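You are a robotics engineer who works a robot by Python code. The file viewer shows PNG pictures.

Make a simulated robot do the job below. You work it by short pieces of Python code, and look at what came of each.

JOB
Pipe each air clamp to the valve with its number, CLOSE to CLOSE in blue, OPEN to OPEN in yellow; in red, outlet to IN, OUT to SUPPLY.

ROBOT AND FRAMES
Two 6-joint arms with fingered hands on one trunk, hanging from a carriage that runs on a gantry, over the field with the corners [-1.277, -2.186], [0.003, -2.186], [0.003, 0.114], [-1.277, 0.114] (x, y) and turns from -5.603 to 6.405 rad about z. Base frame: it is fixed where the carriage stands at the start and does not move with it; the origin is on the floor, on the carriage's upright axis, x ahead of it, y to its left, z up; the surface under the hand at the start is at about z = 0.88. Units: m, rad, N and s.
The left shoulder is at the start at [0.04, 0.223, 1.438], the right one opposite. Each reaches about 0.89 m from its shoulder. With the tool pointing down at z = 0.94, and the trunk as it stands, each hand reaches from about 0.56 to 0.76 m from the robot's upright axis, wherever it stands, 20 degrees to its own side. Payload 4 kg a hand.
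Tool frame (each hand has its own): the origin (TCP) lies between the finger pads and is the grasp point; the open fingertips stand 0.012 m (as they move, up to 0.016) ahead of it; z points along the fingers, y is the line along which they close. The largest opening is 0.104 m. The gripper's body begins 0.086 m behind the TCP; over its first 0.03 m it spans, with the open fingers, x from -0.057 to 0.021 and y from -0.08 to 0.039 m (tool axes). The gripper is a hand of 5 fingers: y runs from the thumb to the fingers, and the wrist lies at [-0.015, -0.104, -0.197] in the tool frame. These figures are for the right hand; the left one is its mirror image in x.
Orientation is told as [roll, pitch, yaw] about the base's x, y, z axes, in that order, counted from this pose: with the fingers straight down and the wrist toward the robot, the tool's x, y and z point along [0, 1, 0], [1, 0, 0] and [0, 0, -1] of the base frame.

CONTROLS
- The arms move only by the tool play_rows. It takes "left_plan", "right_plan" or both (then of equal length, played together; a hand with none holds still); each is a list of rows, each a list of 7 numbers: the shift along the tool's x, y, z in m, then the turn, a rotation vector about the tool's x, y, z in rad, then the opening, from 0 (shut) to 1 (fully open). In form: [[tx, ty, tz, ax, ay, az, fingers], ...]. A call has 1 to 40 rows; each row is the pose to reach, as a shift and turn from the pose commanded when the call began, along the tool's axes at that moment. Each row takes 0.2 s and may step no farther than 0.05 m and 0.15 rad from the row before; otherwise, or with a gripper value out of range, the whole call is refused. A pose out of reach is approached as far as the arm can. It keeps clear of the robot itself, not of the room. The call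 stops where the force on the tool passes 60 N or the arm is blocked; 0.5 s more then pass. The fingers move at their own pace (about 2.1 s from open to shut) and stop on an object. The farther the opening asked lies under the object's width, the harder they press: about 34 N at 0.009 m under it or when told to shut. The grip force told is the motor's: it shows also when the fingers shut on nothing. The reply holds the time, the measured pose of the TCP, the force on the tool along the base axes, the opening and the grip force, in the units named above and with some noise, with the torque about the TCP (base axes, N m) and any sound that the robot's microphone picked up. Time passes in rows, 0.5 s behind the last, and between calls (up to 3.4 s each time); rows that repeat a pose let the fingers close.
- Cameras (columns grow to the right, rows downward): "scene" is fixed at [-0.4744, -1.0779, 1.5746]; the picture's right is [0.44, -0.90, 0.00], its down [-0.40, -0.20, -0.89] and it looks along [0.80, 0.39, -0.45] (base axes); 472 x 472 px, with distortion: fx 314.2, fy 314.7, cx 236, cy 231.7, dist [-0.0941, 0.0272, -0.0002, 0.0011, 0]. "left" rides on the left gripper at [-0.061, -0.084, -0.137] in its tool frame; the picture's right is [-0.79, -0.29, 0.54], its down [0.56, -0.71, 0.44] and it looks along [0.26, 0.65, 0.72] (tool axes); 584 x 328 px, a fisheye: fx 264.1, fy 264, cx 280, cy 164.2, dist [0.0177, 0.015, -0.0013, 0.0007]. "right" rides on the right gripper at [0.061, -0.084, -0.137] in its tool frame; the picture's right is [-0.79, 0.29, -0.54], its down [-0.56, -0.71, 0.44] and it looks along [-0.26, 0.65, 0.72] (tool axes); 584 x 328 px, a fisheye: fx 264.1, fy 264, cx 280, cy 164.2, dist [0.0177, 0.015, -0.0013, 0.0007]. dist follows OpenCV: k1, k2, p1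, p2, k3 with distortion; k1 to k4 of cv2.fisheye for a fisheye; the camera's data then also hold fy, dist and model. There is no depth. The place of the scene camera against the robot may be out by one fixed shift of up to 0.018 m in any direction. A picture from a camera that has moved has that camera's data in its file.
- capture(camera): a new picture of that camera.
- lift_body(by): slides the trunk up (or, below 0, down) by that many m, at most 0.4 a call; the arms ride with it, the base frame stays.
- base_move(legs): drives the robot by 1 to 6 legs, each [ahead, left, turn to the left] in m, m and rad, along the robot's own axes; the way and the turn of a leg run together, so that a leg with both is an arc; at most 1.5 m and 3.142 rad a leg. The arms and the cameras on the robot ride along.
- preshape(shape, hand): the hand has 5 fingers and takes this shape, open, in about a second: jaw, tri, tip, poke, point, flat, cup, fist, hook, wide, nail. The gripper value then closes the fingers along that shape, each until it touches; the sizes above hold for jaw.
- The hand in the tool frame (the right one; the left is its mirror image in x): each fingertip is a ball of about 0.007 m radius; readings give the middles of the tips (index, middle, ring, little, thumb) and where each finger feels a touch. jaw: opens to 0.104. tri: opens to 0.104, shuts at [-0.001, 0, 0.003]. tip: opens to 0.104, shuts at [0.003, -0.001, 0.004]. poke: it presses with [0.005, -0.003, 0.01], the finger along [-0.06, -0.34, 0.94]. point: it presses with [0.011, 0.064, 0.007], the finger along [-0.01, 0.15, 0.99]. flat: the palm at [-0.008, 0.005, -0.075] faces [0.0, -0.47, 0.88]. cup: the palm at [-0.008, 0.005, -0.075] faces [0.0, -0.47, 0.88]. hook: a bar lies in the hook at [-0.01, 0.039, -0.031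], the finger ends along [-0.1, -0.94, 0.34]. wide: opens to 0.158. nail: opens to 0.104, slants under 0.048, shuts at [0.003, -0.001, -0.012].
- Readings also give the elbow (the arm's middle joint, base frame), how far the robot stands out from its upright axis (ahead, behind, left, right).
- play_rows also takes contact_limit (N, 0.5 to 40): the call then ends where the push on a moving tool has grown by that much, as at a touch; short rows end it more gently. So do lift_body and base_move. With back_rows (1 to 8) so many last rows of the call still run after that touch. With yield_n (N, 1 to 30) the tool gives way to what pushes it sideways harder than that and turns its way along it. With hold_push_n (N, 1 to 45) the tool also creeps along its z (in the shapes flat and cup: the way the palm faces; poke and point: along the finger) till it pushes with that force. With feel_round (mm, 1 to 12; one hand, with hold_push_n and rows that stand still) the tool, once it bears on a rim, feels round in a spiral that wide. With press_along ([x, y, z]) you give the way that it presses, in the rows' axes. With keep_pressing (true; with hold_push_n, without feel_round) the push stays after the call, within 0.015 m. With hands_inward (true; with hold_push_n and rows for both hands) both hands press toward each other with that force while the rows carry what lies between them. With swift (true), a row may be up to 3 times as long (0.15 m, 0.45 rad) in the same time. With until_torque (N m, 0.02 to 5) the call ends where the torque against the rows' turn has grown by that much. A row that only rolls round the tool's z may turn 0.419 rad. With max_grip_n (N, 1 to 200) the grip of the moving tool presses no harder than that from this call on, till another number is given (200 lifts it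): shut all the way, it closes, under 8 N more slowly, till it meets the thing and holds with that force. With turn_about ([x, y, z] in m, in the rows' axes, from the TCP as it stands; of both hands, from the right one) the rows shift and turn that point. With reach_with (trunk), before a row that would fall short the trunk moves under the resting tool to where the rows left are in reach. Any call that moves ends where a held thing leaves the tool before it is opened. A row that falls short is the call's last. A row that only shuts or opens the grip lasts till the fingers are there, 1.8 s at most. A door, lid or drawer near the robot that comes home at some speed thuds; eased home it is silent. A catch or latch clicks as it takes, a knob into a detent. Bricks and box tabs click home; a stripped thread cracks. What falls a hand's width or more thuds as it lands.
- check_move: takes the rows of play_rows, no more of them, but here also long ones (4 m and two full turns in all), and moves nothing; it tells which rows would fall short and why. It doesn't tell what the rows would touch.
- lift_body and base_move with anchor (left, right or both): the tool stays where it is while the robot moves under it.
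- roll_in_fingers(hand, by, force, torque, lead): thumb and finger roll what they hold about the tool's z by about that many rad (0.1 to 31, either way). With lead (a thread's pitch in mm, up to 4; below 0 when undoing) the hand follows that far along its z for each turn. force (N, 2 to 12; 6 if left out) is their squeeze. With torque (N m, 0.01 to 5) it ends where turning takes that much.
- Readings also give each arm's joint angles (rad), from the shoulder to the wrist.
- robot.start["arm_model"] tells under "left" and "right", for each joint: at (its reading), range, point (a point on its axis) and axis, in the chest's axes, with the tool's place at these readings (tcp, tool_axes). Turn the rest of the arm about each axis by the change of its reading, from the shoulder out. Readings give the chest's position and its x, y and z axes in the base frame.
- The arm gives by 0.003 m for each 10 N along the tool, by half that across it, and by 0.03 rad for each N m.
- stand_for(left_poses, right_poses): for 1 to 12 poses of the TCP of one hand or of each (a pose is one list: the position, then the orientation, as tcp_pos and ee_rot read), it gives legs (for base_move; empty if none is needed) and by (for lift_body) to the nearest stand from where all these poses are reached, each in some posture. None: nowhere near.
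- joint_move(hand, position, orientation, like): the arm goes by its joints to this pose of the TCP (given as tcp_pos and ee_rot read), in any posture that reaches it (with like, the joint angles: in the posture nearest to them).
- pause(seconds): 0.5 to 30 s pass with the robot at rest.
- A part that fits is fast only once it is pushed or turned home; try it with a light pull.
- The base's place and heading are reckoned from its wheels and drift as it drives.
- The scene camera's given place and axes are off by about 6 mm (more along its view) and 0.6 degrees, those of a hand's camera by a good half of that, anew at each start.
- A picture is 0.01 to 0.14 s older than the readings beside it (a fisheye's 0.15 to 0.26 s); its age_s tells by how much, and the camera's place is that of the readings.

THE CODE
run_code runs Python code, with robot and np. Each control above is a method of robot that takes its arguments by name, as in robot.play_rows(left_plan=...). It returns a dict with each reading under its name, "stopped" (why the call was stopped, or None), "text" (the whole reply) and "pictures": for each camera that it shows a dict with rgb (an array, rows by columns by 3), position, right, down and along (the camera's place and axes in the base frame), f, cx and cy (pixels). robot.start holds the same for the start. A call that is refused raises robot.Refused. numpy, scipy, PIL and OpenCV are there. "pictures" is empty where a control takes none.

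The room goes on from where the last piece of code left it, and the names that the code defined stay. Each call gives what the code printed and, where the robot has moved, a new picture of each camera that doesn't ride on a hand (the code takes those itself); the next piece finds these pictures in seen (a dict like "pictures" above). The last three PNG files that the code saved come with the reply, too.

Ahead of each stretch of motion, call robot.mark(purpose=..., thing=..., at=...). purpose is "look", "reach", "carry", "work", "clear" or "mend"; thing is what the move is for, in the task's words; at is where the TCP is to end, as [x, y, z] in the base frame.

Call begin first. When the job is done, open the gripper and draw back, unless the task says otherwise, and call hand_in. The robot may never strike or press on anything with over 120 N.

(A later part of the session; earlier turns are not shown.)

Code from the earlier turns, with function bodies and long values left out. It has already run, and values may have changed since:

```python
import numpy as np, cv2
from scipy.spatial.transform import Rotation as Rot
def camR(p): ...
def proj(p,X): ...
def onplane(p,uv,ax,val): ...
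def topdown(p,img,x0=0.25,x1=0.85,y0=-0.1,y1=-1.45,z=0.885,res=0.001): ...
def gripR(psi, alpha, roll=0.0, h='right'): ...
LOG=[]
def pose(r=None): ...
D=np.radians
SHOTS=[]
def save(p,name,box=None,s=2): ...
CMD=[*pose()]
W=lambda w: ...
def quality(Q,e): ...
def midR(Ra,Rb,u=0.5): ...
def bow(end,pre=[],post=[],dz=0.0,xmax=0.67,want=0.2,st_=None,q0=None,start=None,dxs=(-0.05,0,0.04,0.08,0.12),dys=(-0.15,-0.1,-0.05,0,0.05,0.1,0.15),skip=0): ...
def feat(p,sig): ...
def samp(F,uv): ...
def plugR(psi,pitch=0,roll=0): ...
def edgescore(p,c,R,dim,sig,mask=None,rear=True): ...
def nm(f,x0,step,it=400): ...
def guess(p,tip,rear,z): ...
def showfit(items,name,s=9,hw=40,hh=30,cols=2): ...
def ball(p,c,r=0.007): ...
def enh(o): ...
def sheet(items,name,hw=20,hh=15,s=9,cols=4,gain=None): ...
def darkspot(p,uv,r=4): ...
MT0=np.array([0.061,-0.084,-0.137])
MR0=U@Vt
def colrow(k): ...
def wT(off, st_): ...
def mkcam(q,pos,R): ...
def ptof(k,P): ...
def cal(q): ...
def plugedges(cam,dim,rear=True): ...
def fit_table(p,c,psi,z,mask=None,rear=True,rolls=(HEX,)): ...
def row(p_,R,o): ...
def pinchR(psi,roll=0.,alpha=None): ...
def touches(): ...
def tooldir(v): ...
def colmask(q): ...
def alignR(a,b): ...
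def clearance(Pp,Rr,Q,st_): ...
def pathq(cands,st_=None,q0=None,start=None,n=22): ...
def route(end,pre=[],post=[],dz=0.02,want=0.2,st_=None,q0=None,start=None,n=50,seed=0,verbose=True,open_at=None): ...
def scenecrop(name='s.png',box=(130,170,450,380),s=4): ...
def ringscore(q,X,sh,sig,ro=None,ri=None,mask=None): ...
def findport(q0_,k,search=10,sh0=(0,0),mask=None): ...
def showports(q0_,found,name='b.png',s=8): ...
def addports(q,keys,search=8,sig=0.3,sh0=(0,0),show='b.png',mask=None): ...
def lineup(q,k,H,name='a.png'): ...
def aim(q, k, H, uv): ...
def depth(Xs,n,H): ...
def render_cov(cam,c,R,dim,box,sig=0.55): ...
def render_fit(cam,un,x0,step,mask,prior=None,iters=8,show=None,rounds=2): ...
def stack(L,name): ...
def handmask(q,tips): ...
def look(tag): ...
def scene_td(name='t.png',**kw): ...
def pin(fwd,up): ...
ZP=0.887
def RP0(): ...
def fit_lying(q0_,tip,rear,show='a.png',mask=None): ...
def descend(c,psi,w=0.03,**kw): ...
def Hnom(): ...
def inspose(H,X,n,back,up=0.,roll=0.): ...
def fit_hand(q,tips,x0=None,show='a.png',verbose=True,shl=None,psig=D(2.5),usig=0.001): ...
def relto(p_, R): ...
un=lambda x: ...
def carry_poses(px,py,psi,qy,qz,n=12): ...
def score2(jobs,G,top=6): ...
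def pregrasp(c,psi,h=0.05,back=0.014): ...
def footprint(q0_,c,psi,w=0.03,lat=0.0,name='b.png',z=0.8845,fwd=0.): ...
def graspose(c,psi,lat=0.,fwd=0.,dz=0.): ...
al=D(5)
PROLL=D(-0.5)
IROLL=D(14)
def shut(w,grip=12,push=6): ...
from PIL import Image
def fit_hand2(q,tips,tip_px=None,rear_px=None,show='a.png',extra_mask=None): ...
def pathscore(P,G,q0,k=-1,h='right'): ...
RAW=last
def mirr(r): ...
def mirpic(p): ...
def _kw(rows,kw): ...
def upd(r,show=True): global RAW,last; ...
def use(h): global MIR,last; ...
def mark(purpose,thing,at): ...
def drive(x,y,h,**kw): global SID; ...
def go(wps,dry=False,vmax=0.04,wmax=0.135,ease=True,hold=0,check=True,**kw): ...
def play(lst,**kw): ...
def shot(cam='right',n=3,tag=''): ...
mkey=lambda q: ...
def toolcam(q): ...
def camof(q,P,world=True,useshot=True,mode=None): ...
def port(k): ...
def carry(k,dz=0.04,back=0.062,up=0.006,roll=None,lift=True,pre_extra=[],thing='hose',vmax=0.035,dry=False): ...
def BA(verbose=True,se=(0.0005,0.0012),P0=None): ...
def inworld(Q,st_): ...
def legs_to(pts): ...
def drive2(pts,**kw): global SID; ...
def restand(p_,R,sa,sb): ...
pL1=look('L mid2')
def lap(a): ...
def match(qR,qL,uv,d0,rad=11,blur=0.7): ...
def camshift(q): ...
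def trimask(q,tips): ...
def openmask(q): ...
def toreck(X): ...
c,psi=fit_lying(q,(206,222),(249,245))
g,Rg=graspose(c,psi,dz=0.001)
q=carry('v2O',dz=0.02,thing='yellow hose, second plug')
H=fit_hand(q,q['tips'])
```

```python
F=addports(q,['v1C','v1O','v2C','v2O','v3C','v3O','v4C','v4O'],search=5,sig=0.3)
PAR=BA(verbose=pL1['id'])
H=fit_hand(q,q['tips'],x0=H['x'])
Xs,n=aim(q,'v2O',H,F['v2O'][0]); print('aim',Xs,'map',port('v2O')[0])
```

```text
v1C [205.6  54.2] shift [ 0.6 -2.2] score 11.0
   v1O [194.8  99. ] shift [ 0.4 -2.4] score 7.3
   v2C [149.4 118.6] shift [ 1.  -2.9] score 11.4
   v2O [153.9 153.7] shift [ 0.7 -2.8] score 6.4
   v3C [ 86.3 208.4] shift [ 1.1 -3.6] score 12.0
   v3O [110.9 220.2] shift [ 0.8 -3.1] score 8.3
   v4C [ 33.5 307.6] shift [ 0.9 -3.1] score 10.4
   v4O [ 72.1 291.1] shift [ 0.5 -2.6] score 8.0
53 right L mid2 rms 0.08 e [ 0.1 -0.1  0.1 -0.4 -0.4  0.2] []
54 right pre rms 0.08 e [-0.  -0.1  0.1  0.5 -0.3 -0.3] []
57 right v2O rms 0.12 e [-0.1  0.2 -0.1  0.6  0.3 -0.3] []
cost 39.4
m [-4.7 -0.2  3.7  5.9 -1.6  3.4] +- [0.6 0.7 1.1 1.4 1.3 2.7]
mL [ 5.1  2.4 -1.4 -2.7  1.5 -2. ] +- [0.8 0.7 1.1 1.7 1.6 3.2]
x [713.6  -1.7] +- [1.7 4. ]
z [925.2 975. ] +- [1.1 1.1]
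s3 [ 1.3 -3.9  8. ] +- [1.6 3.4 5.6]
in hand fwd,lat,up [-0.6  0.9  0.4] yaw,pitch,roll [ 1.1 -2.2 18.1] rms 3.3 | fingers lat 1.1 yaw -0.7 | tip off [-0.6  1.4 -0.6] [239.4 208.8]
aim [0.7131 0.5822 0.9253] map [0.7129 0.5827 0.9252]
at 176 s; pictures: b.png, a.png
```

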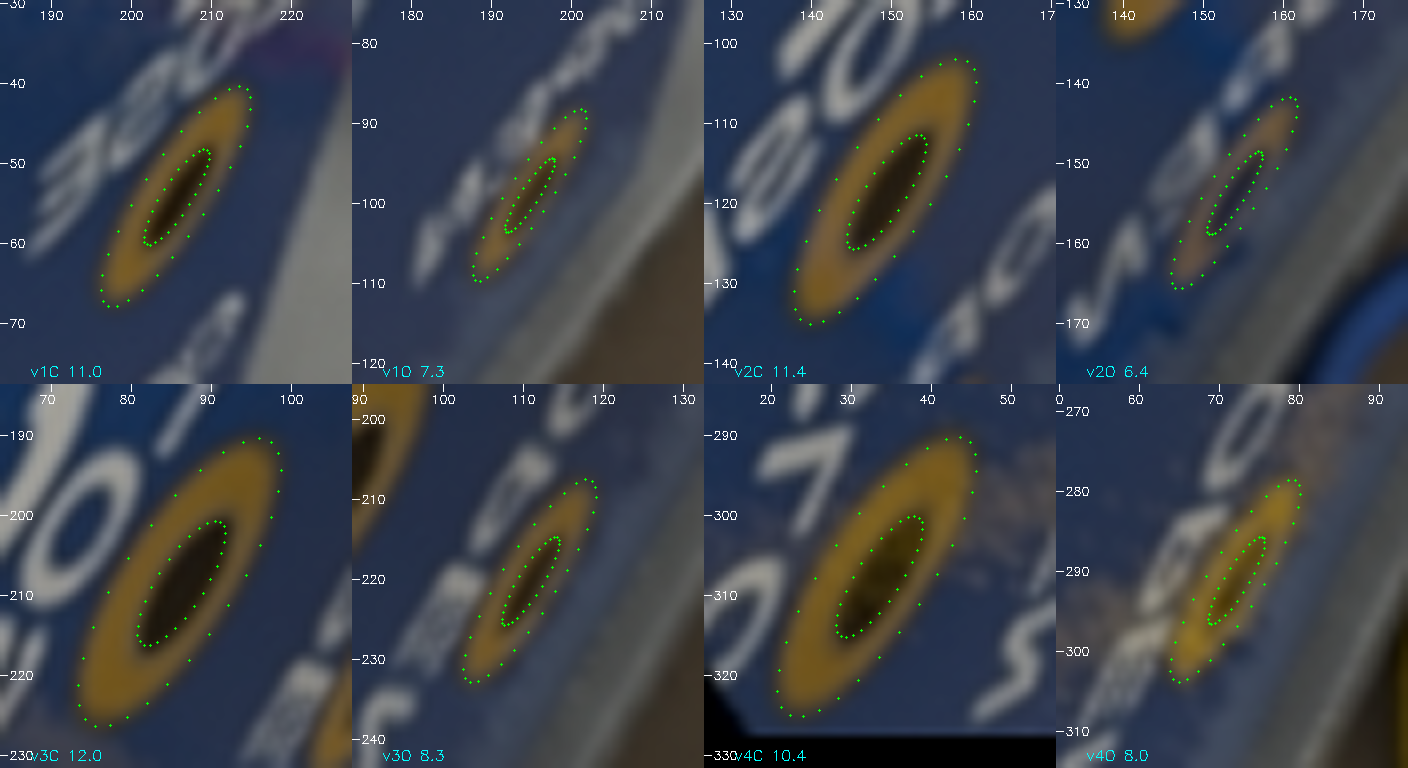

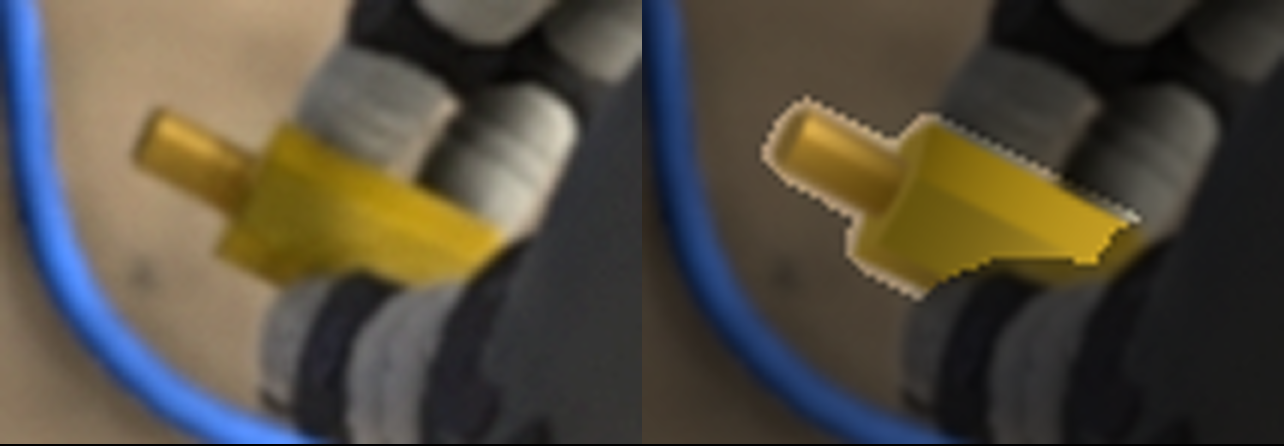

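```python
def lineup2(Xs,n,H,back=0.006,roll=None,thing='hose'):
    roll=IROLL if roll is None else roll
    p_,R=inspose(H,Xs,n,back,0,roll); mark('work',thing,inspose(H,Xs,n,-0.012,0,roll)[0]); pc,Rc=relto(p_,R)
    go([(pc-n*0.015,Rc,0.0),(pc,Rc,0.0)],vmax=0.025,hold=1,check=False); depth(Xs,n,H)
def pushin(Xs,n,H,to=0.014,lim=8,step=0.003,**kw):
    a,R=pose(); v=a+R@H['tip']-Xs; lat=v-n*(v@n); p1=CMD[0]-lat; N=int(np.ceil((to-v@n)/step))
    play([(p1+n*(to-v@n)*i/N,CMD[1],0.0) for i in range(0,N+1)],contact_limit=lim,**kw); depth(Xs,n,H)
lineup2(Xs,n,H,thing='yellow hose into valve 2 OPEN')
q1=look('lined'); H1=fit_hand(q1,q1['tips'],x0=H['x'])
```

```text
L t 177.6 stop None | tcp [0.679  0.5791 0.9276] rpy [0.114, 0.25, -1.593] F [-0.6, -0.3, 0.2] T [-0.02, 0.0, -0.03] w 0.0092 g 12.2
   tip - port (mm) [-5.3 -1.3 -1.6]
in hand fwd,lat,up [ 0.4  0.7 -0. ] yaw,pitch,roll [ 0.6 -1.8 21.9] rms 3.5 | fingers lat 1.1 yaw -0.7 | tip off [ 0.3  1.  -0.8] [238.2 207.7]
at 178 s; pictures: scene, a.png
```

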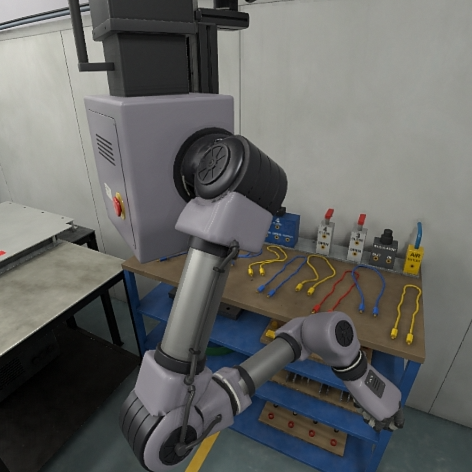

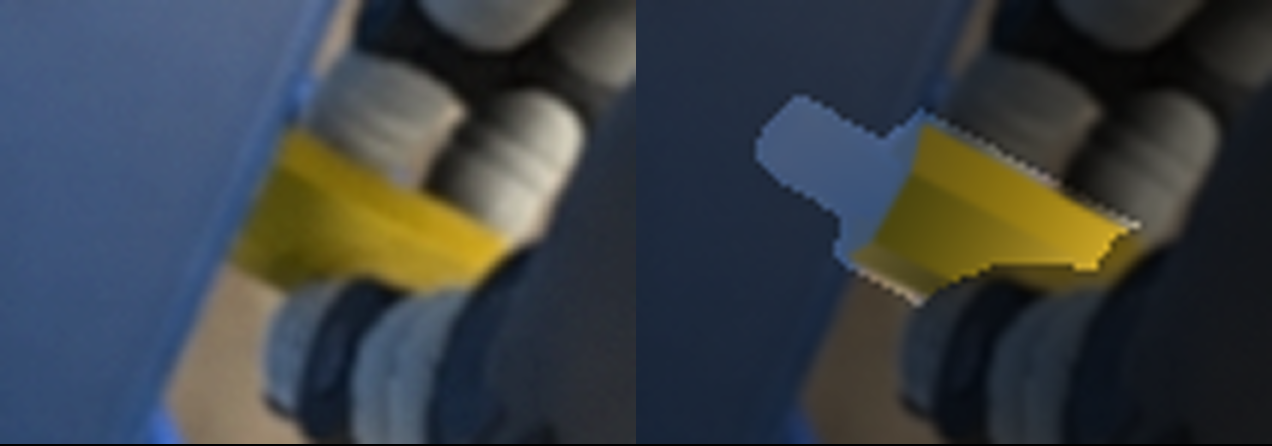

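```python
def camtcp(q):
    Rt=camR(q)@MR0.T; U,_,Vt=np.linalg.svd(Rt); Rt=U@Vt; return q['position']-Rt@MT0,Rt
a_,R_=camtcp(q1); a0_,R0_=camtcp(q); print('by camera data',(a_+R_@H['tip']-Xs)*1000,'| earlier diff',(a0_+R0_@H['tip']-q['tcp'][0]-q['tcp'][1]@H['tip'])*1000)
pushin(Xs,n,H,to=0.015,lim=8,max_grip_n=20); touches()
```

```text
by camera data [-4.2842 -0.1327  0.6025] | earlier diff [ 2.2528 -0.6854  2.5287]
L t 180.1 stop stopped in row 7 (left hand): the force on the tool changed by as much as was asked; the commanded pose now lies on the row's line, as far along as the tool got | tcp [0.687  0.5809 0.9295] rpy [0.105, 0.245, -1.593] F [-5.4, -0.5, 0.1] T [-0.03, -0.01, 0.01] w 0.0069 g 19.9
    stopped in row 7 (left hand) : the force on the tool changed by as much as was asked; the commanded pose now lies on the row's line, as far along as the tool got
   tip - port (mm) [2.7 0.5 0.1]
tips tool [ 0.0057  0.0113  0.0044 -0.0018 -0.0143  0.0034] world [0.6929 0.5707 0.9231 0.6859 0.5957 0.9295]
  touch 0 [0.006, 0.0061, 0.0068] rel [ 0.0003 -0.0052  0.0024] world [0.6936 0.5763 0.9221]
  touch 1 [-0.0095, 0.0081, 0.0031] rel [ 0.0005 -0.0041 -0.0012] world [0.6777 0.5742 0.9236]
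  touch 4 [-0.0017, -0.0093, 0.0045] rel [0.0001 0.005  0.0011] world [0.686  0.5911 0.9272]
at 180 s; pictures: scene
```

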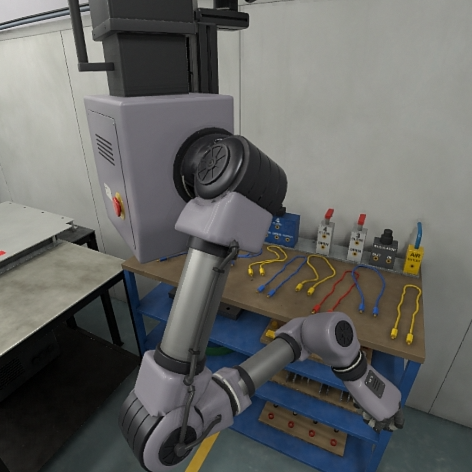

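```python
a,R=CMD
play([(a,R,0.0)]*6,hold_push_n=14,press_along=tooldir(n),max_grip_n=34); depth(Xs,n,H); touches()
q2=look('pushed'); save(q2,'a.png',(200,150,340,260),8)
```

```text
L t 181.5 stop None | tcp [0.6867 0.5806 0.9284] rpy [0.105, 0.242, -1.591] F [-15.1, 0.1, 3.9] T [-0.0, -0.01, 0.03] w 0.004 g 34.3
    right_mean force : [-10.56, -0.45, 2.31]
   tip - port (mm) [ 2.4  0.3 -1. ]
tips tool [ 0.0067  0.0094  0.0048 -0.0024 -0.0131  0.0034] world [0.6937 0.5723 0.9222 0.6849 0.5942 0.928 ]
  touch 0 [0.0057, 0.0059, 0.0064] rel [-0.001  -0.0035  0.0016] world [0.693  0.5761 0.9214]
  touch 1 [-0.0102, 0.0077, 0.0053] rel [-0.0002 -0.0045  0.001 ] world [0.677  0.5748 0.9204]
  touch 4 [-0.0023, -0.0094, 0.0051] rel [0.0001 0.0037 0.0017] world [0.6852 0.591  0.9255]
at 182 s; pictures: scene, a.png
```

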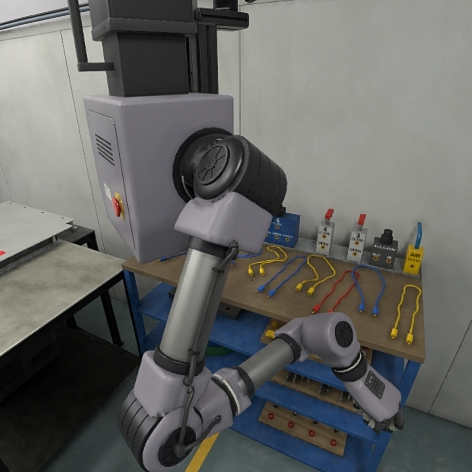

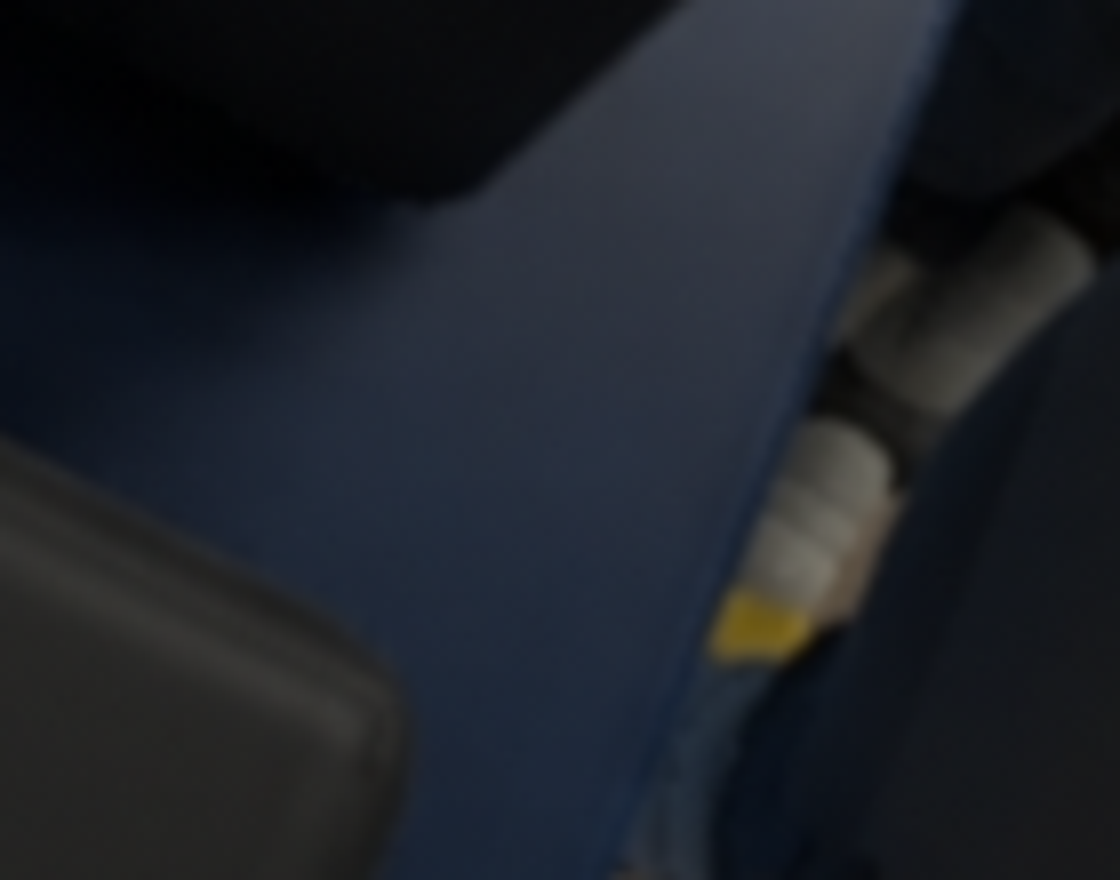

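```python
ps=[robot.capture(camera='left')['pictures']['left'] for i in range(12)]
A=np.array([np.r_[p['position'],p['along'],p['right']] for p in ps]); print(A.std(0)*1000); print(A[:4])
# stationary pairs in the log: the resting hand between successive calls
T=np.array([np.r_[L['left_tcp_pos'],L['left_ee_rot']] for L in LOG[-7:]]); print(T); print(T.std(0)*1000)
T=np.array([np.r_[L['left_tcp_pos'],L['left_ee_rot'],L['chest position'],L['robot x, y, heading']] for L in LOG if 125<L['time']<160]); print(T.std(0)*1000)
for z in SHOTS[-14:]:
    if z['cam']!='scene':
        a_,R_=camtcp(z); print(z['id'],z['mir'] if 'mir' in z else 1,z['tag'],np.round(z['tcp'][1].T@(z['position']-z['tcp'][0])*1000,1),np.round(Rot.from_matrix(z['tcp'][1].T@R_).as_rotvec()*1000,1))
```

```text
[0. 0. 0. 0. 0. 0. 0. 0. 0.]
[[ 0.7361 -0.6269  1.0883 -0.1886  0.4456 -0.8752  0.8497 -0.3726 -0.3729]
 [ 0.7361 -0.6269  1.0883 -0.1886  0.4456 -0.8752  0.8497 -0.3726 -0.3729]
 [ 0.7361 -0.6269  1.0883 -0.1886  0.4456 -0.8752  0.8497 -0.3726 -0.3729]
 [ 0.7361 -0.6269  1.0883 -0.1886  0.4456 -0.8752  0.8497 -0.3726 -0.3729]]
[[-0.0033  1.1478  0.9644 -0.087  -0.012   1.715 ]
 [-0.0029  1.1479  0.9644 -0.087  -0.012   1.715 ]
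 [-0.0032  1.1478  0.9644 -0.087  -0.012   1.715 ]
 [-0.0034  1.1479  0.9645 -0.087  -0.012   1.715 ]
 [-0.0036  1.1477  0.9644 -0.087  -0.012   1.715 ]
 [-0.0045  1.1466  0.965  -0.087  -0.012   1.715 ]
 [-0.0069  1.1465  0.9646 -0.086  -0.012   1.715 ]]
[1.2825 0.5778 0.205  0.3499 0.     0.    ]
[0.4267 0.4399 0.3833 0.6999 0.     0.9897 0.1414 0.1829 0.07   0.0495 0.     0.    ]
46 1 lift [  62.7  -84.7 -135.9] [-1.4  0.8 -2.5]
47 1 v2O [  61.7  -83.5 -136. ] [-3.8  0.1 -3.5]
48 1 p47 [  61.7  -83.6 -136.1] [-3.7  0.  -4.1]
49 1 laid [  60.8  -84.9 -136.8] [-0.9 -0.4  0.3]
50 1 free [  60.8  -84.9 -135.6] [-2.4  2.7 -4.3]
51 -1 L start [  63.   -83.7 -137.1] [-1.7  2.  -2.1]
52 -1 L mid [  61.7  -84.3 -139.1] [-0.8  1.8  0.5]
53 -1 L mid2 [  61.7  -84.3 -139.1] [-0.8  1.8  0.5]
54 -1 pre [  60.7  -84.  -138.3] [-0.9 -1.2  0.3]
55 -1 shut [  61.4  -83.4 -139.7] [0.  1.  2.8]
56 -1 shut [  61.3  -82.8 -136.8] [-2.9  2.7 -0.2]
57 -1 v2O [  63.4  -84.  -139.4] [-0.7  1.2  1.1]
58 -1 lined [  61.6  -86.2 -138.5] [-3.1  3.1 -2. ]
59 -1 pushed [  63.3  -84.2 -138. ] [-0.2  2.3 -0.5]
at 182 s; pictures: none, as the robot has not moved
```

```python
for L in LOG:
    if 93<L['time']<107: print(L['time'],L['right_tcp_pos'],L['right_ee_rot'],L['right_ft_force'],L['right_torque'],L['right_width'],str(L['stopped'])[:40],[ (k,v) for k,v in L.items() if 'sound' in k.lower() or 'hear' in k.lower() or 'micro' in k.lower()])
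print(RAW['text'])
ims=[]
for i in (33,34,35,36,38):
    ims.append(cv2.resize(SHOTS[i]['rgb'][130:260,170:330],None,fx=3,fy=3,interpolation=cv2.INTER_CUBIC))
ims.append(cv2.resize(SHOTS[42]['rgb'][25:77,260:324],(480,390),interpolation=cv2.INTER_CUBIC))
Image.fromarray(np.clip(np.vstack([np.hstack(ims[:3]),np.hstack(ims[3:])])*1.3,0,255).astype(np.uint8)).save('a.png'); save(q2,'b.png')
```

```text
93.5 [0.6411, -0.2459, 0.9351] [0.171, 0.141, -1.567] [0.1, -0.9, -0.1] [0.01, 0.04, 0.03] 0.0091 None []
94.9 [0.6775, -0.2464, 0.9282] [0.155, 0.132, -1.595] [0.6, -0.7, 0.3] [0.04, -0.03, 0.06] 0.0091 None []
96.6 [0.6863, -0.2463, 0.9303] [0.157, 0.132, -1.595] [0.2, 0.4, 0.5] [-0.05, 0.0, 0.02] 0.0088 stopped in row 6 (right hand): the force []
98.7 [0.6935, -0.2469, 0.9281] [0.152, 0.131, -1.596] [-6.8, -0.4, 0.9] [-0.01, -0.07, 0.0] 0.0069 stopped in row 8 (right hand): the force []
100.5 [0.6985, -0.2478, 0.9294] [0.14, 0.129, -1.603] [-19.2, -1.7, 6.3] [-0.05, 0.1, -0.12] 0.0065 None []
101.6 [0.6974, -0.2492, 0.9289] [0.149, 0.132, -1.599] [-6.3, -1.1, -0.2] [0.02, 0.02, -0.08] 0.0064 None []
102.8 [0.6972, -0.2478, 0.9298] [0.158, 0.133, -1.599] [3.0, -1.9, -1.9] [0.04, 0.0, -0.05] 0.0064 None []
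103.7 [0.6964, -0.2474, 0.9302] [0.16, 0.133, -1.597] [7.4, -1.3, -2.9] [-0.03, 0.02, -0.08] 0.0065 None []
106.5 [0.6552, -0.246, 0.9734] [0.156, 0.133, -1.597] [0.1, -0.3, 0.5] [-0.02, -0.04, 0.02] 0.0337 None []
time: 181.5
left_tcp_pos: [0.6867, -0.5806, 0.9284]
left_ee_rot: [-0.105, 0.242, 1.591]
left_ft_force: [-15.1, -0.1, 3.9]
left_mean force: [-10.56, 0.45, 2.31]
left_torque: [0.0, -0.01, -0.03]
left_width: 0.004
left_grip_force: 34.3
left_shape: tri
left_fingertips: [[-0.0067, 0.0094, 0.0048], [0.01, 0.0122, 0.0043], [0.0269, -0.0051, -0.0668], [0.043, -0.0066, -0.0703], [0.0024, -0.0131, 0.0034]]
left_touch: [[-0.0057, 0.0059, 0.0064], [0.0102, 0.0077, 0.0053], -, -, [0.0023, -0.0094, 0.0051]]
left_joint angles: [0.611, 0.168, 0.0, 0.859, -0.265, -1.573, 2.073]
left_elbow: [0.3471, -0.5694, 1.18]
right_tcp_pos: [-0.0069, -1.1465, 0.9646]
right_ee_rot: [0.086, -0.012, -1.715]
right_ft_force: [-0.3, 0.2, 0.1]
right_mean force: [-0.25, -0.05, 0.13]
right_torque: [-0.03, 0.0, 0.0]
right_width: 0.0292
right_grip_force: 0.1
right_shape: tri
right_fingertips: [[0.0069, 0.0225, 0.0031], [-0.01, 0.0214, 0.0048], [-0.0261, -0.0072, -0.0552], [-0.0416, -0.0102, -0.062], [-0.0001, -0.0233, 0.003]]
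right_joint angles: [-0.653, 0.209, 0.0, 2.231, -0.464, -1.344, 1.422]
right_elbow: [-0.2857, -0.8652, 1.1497]
left joints allow a turn about the tool's z of: [3.142, -0.524]
trunk travel left (down, up): [-0.611, 0.189]
robot x, y, heading: [-0.0136, -0.6808, -0.521]
stands out: [0.646, 0.209, 0.495, 0.461]
chest position: [-0.0172, -0.6812, 1.4381]
chest axes: [[0.8657, -0.5005, -0.0016], [0.5005, 0.8657, -0.0009], [0.0019, 0.0, 1.0]]
at 182 s; pictures: a.png, b.png
```

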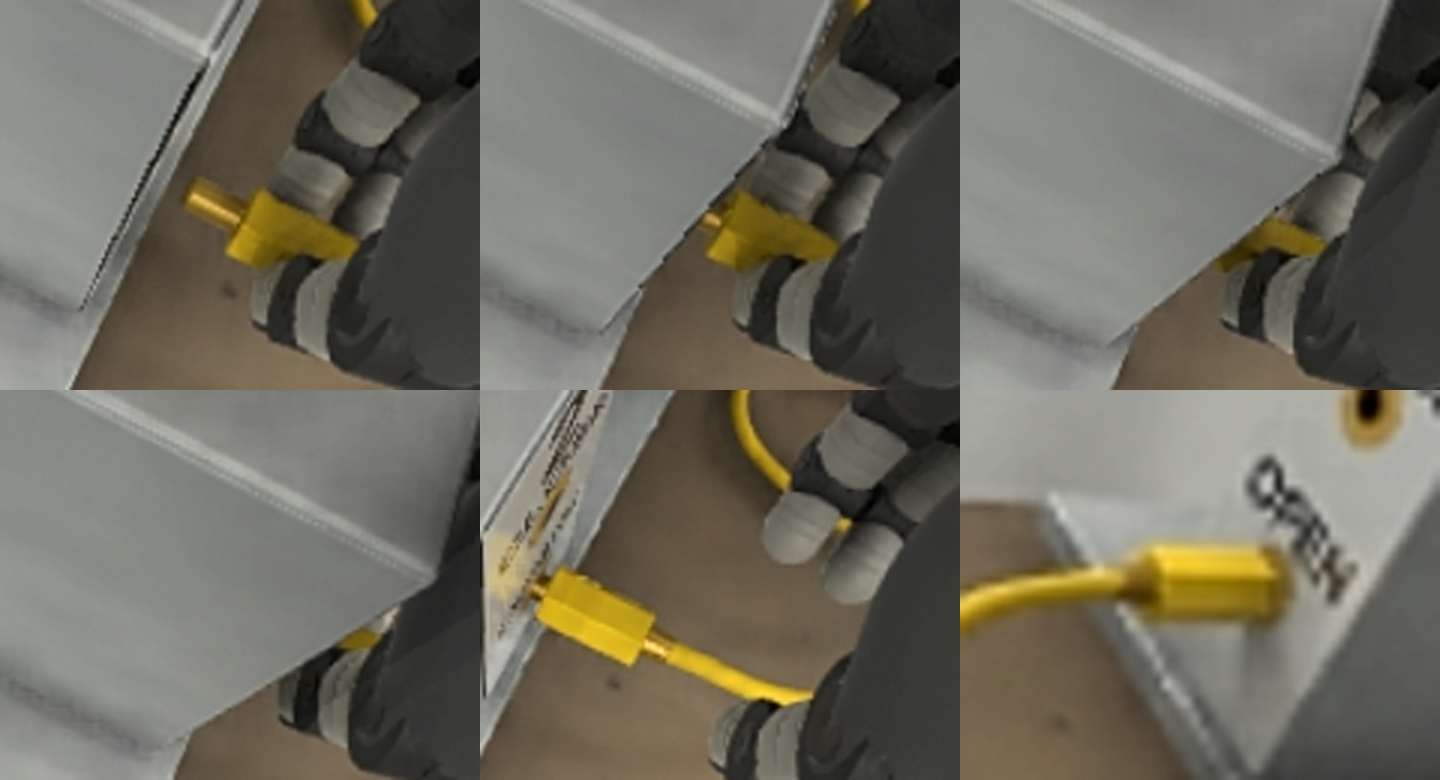

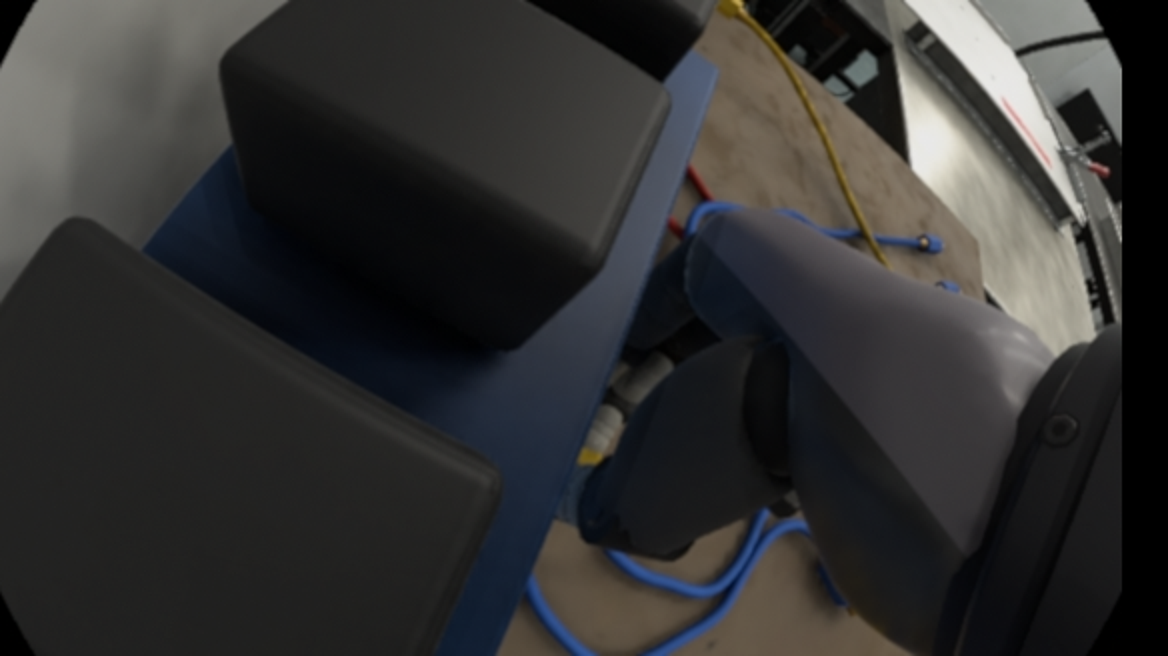

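```python
a,R=CMD; e=a-n*0.05
mark('mend','yellow hose into valve 2 OPEN',e)
go([(e,R,0.0)],vmax=0.025,hold=2,check=False); touches()
q3=look('back'); save(q3,'r2.png'); H3=fit_hand(q3,q3['tips'],x0=H['x'])
Image.fromarray(np.clip(np.hstack([cv2.resize(z['rgb'][180:250,225:310],None,fx=6,fy=6,interpolation=cv2.INTER_CUBIC) for z in (q,q2,q3)])*1.7,0,255).astype(np.uint8)).save('b.png')
```

```text
L t 183.0 stop stopped in row 6 (left hand): the held thing left the tool; the commanded pose is now the measured one | tcp [0.6462 0.5804 0.9316] rpy [0.117, 0.244, -1.589] F [-0.1, 0.2, -0.1] T [-0.03, 0.0, 0.02] w 0.0 g 31.1
    right_mean force : [0.56, -0.38, 0.4]
    stopped in row 6 (left hand) : the held thing left the tool; the commanded pose is now the measured one
tips tool [ 0.0067  0.0094  0.0048  0.0016  0.0044 -0.0018] world [0.6533 0.5721 0.9255 0.6475 0.5756 0.9325]
in hand fwd,lat,up [-0.1 -2.5 -0.4] yaw,pitch,roll [-1.8  1.1 55.2] rms 7.5 | fingers lat -3.0 yaw -42.3 | tip off [-0.1 -3.4  0.2] [241.9 202.2]
at 183 s; pictures: scene, r2.png, a.png, b.png
```

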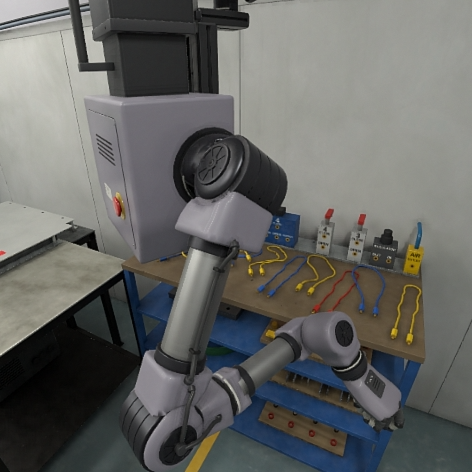

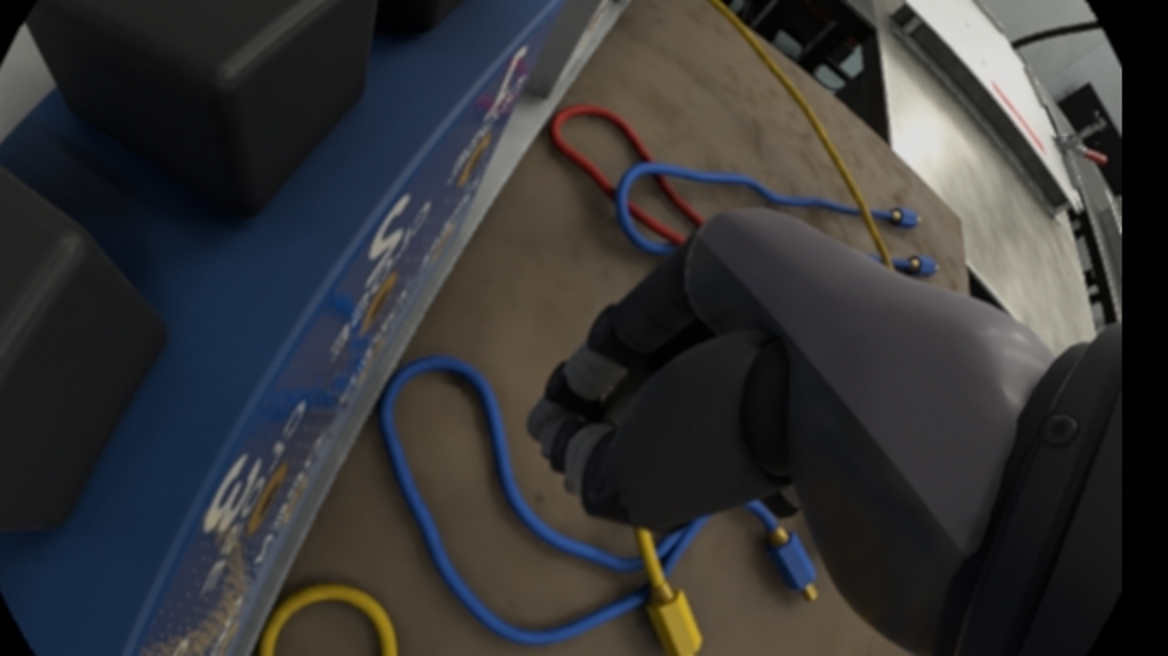

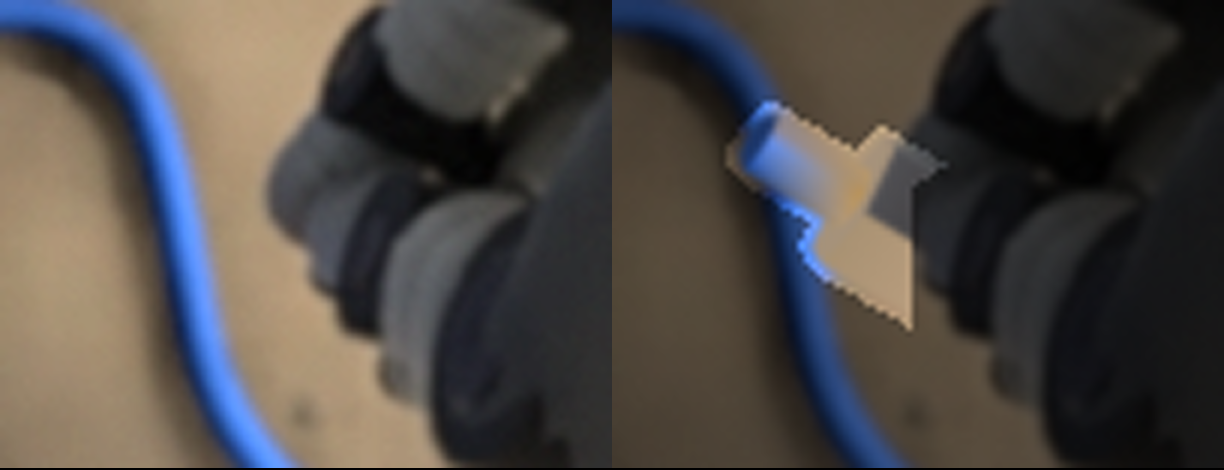

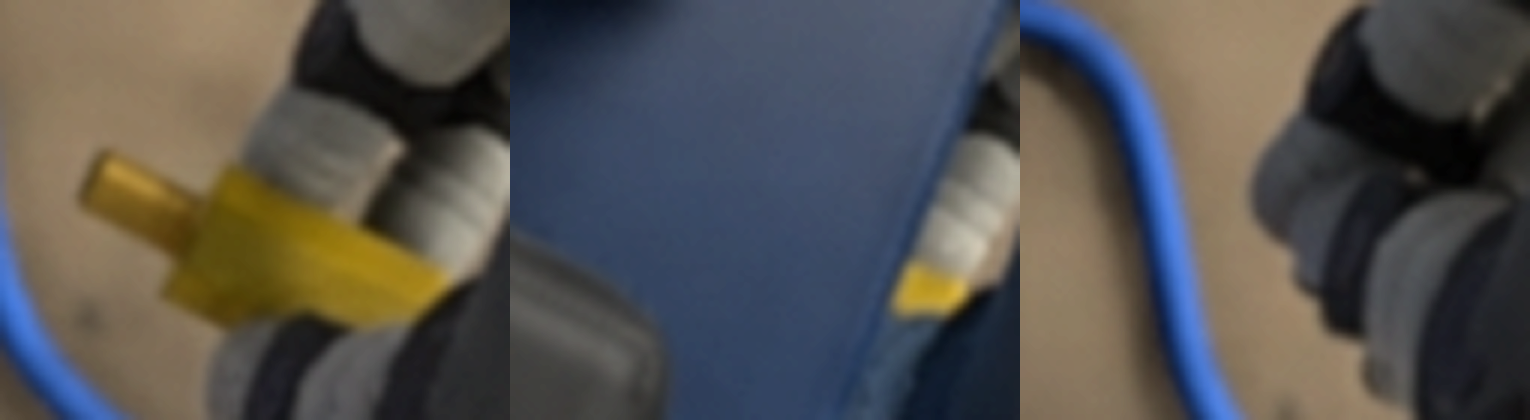

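```python
q4=look('dropped'); qc=cal(q4); save(q4,'a.png',(280,230,420,328),7)
print(onplane(qc,[(332.5,300.5),(343,326),(322,266)],2,0.888))
c,psi=fit_lying(q4,(346,336),(333,301),mask=np.ones((328,584),np.float32),show='b.png')
Image.fromarray(topdown(qc,q4['rgb'],z=0.885,x0=0.40,x1=0.72,y0=0.75,y1=0.35,res=0.0004)).save('t.png')
```

```text
[[0.5614 0.6103 0.888 ]
 [0.5409 0.6293 0.888 ]
 [0.5836 0.5853 0.888 ]]
lying [0.5523 0.6184] dz -0.1 psi,pitch,roll [137.2  -1.1  22. ] rms 10.5
at 183 s; pictures: a.png, b.png, t.png
```

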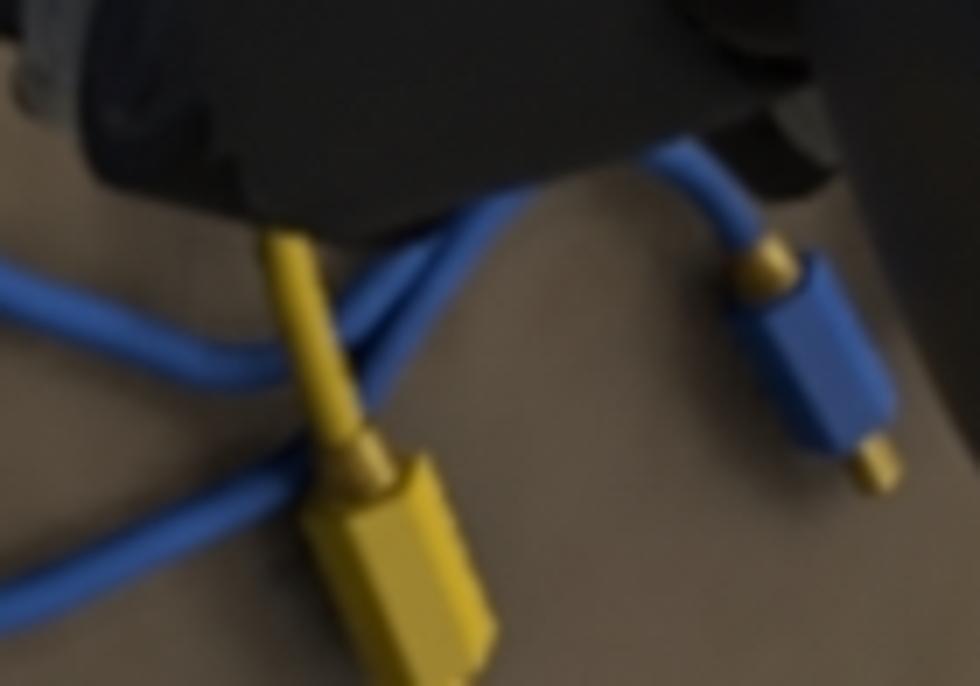

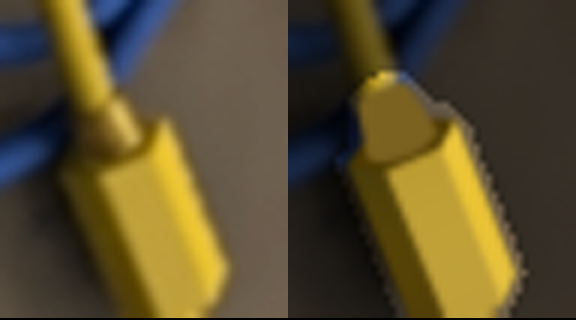

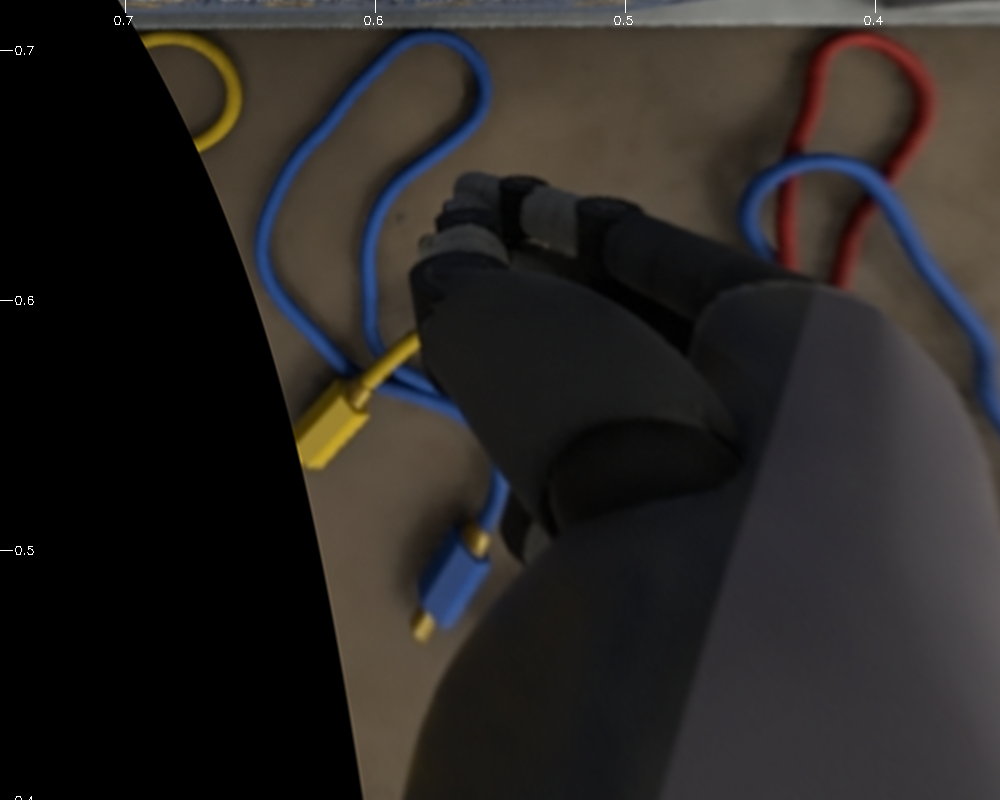

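```python
def topre(c,psi,thing,purpose='reach',pre=[],dz=0.02,w=0.03,h=0.05,fit=True,vmax=0.04):
    pg,Rg=pregrasp(c,psi,h); wps=route((pg,Rg,W(w)),pre=pre,dz=dz)
    mark(purpose,thing,graspose(c,psi)[0]); go(wps,hold=2,wmax=0.14,vmax=vmax)
    q=look('pre'); save(q,'r2.png'); qc=cal(q); d=plugR(psi)[:,0]; cc=np.r_[c[:2],ZP]
    if not fit: return q
    c,psi=fit_lying(q,proj(qc,cc+d*0.027),proj(qc,cc-d*0.014)); footprint(q,c,psi,w=0.024); return q,c,psi
a,R=CMD
q,c,psi=topre(c,psi,'yellow hose, second plug','mend',pre=[(a+[-0.015,0,0.015],midR(R,gripR(D(137),al,PROLL),0.05),W(0.005))],dz=0.01)
```

```text
route [0. 0. 0. 0. 0. 0.] q min 0.28 len 0.10 rows 20 clear 0.025
rows 19 max err 0.0000 min margin 0.28 max dq 0.15 end q [-0.05  0.44  1.8   0.66 -1.11 -0.21]
L t 187.8 stop None | tcp [0.5646 0.6074 0.9393] rpy [0.088, -0.015, 0.825] F [0.0, -0.1, 0.4] T [0.03, 0.03, -0.02] w 0.0298 g 0.1
    right_mean force : [-0.3, 0.16, 0.05]
lying [0.5546 0.6197] dz -0.1 psi,pitch,roll [140.9  -1.2  20.1] rms 7.2
at 188 s; pictures: scene, r2.png, a.png, b.png
```

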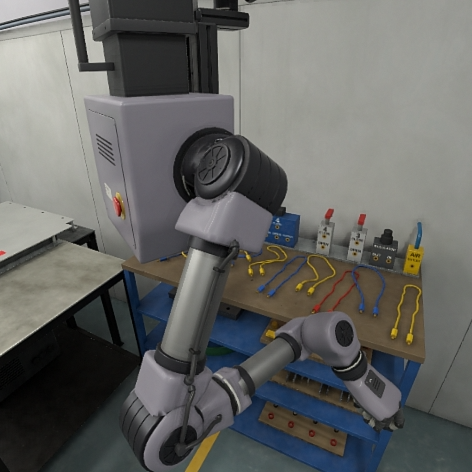

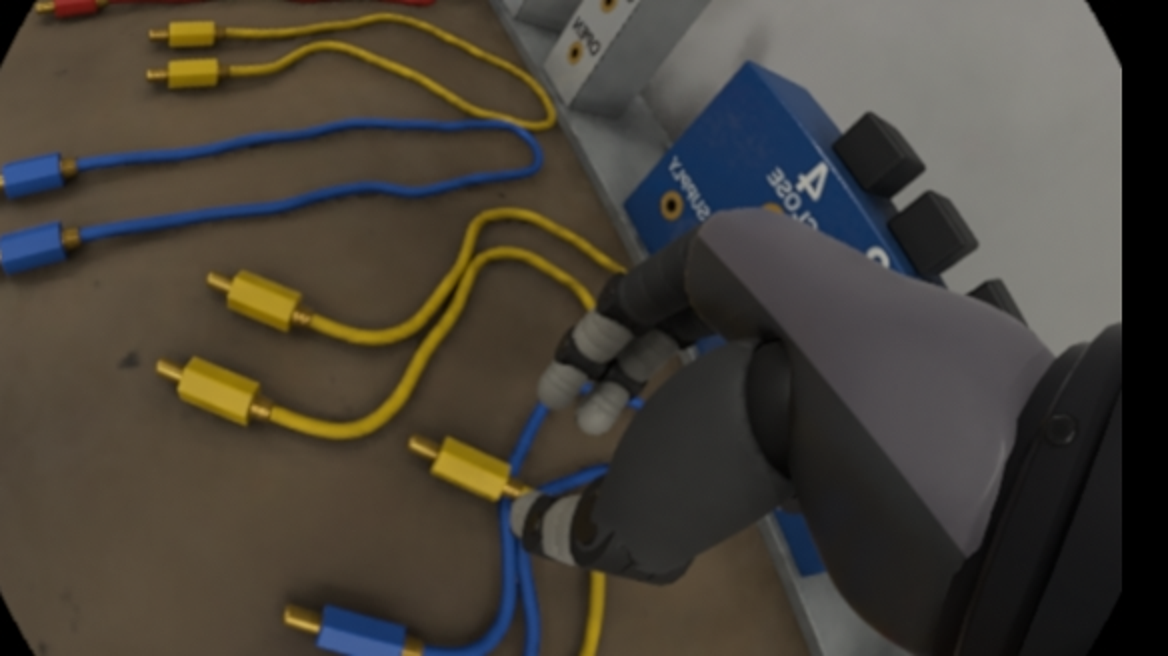

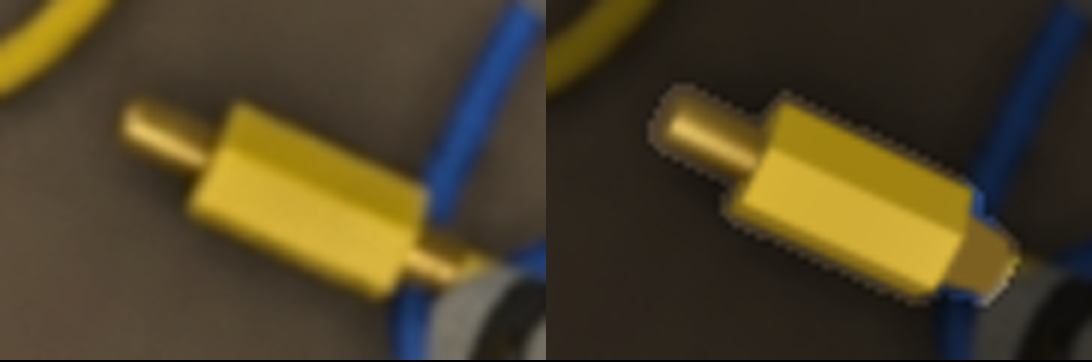

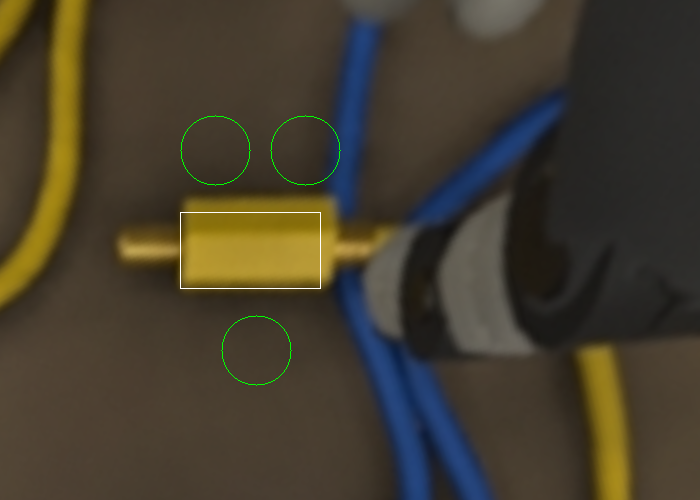

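```python
def grasp(c,psi,w=0.026,lat=0.,fwd=0.,grip=12,push=6,w0=None):
    g,Rg=graspose(c,psi,lat,fwd,dz=0.001)
    go([(g+[0,0,0.015],Rg,W(w0 or w+0.002)),(g,Rg,W(w))],vmax=0.025)
    a=CMD[0].copy(); R=CMD[1].copy()
    play([(a,R,W(w)),(a,R,W(w)),(a,R,0.0),(a,R,0.0),(a,R,0.0)],max_grip_n=grip,hold_push_n=push,press_along=tooldir([0,0,-1])); touches()
    q=look('shut'); return q,fit_hand(q,q['tips'])
q,H=grasp(c,D(140),lat=0.0006,fwd=0.0005)
```

```text
rows 4 max err 0.0000 min margin 0.71 max dq 0.06 end q [-0.03  0.36  1.67  0.66 -1.04 -0.36]
L t 189.0 stop None | tcp [0.5535 0.6177 0.8925] rpy [0.086, -0.01, 0.872] F [0.7, 0.3, 0.2] T [-0.0, -0.03, 0.02] w 0.0259 g 0.1
L t 190.5 stop None | tcp [0.5569 0.6192 0.8927] rpy [0.085, -0.012, 0.873] F [-0.5, 1.4, 5.3] T [-0.03, -0.03, 0.03] w 0.009 g 8.8
    right_mean force : [-0.98, 0.39, 5.37]
tips tool [ 0.0053  0.0103  0.0041 -0.0002 -0.0169  0.0033] world [0.5592 0.6307 0.8892 0.546  0.6063 0.8892]
  touch 0 [0.0071, 0.0053, 0.0028] rel [ 0.0018 -0.005  -0.0013] world [0.5547 0.628  0.8906]
  touch 1 [-0.0132, 0.0073, 0.009] rel [-0.0036 -0.0022  0.0051] world [0.5712 0.6169 0.8827]
  touch 4 [0.0001, -0.0111, 0.0054] rel [0.0003 0.0058 0.0021] world [0.5494 0.6111 0.8872]
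in hand fwd,lat,up [0.9 1.3 1.2] yaw,pitch,roll [-1.  -3.5 12.9] rms 4.4 | fingers lat 3.5 yaw -3.0 | tip off [ 0.8  0.8 -0.5] [237.9 207. ]
at 190 s; pictures: scene, a.png
```

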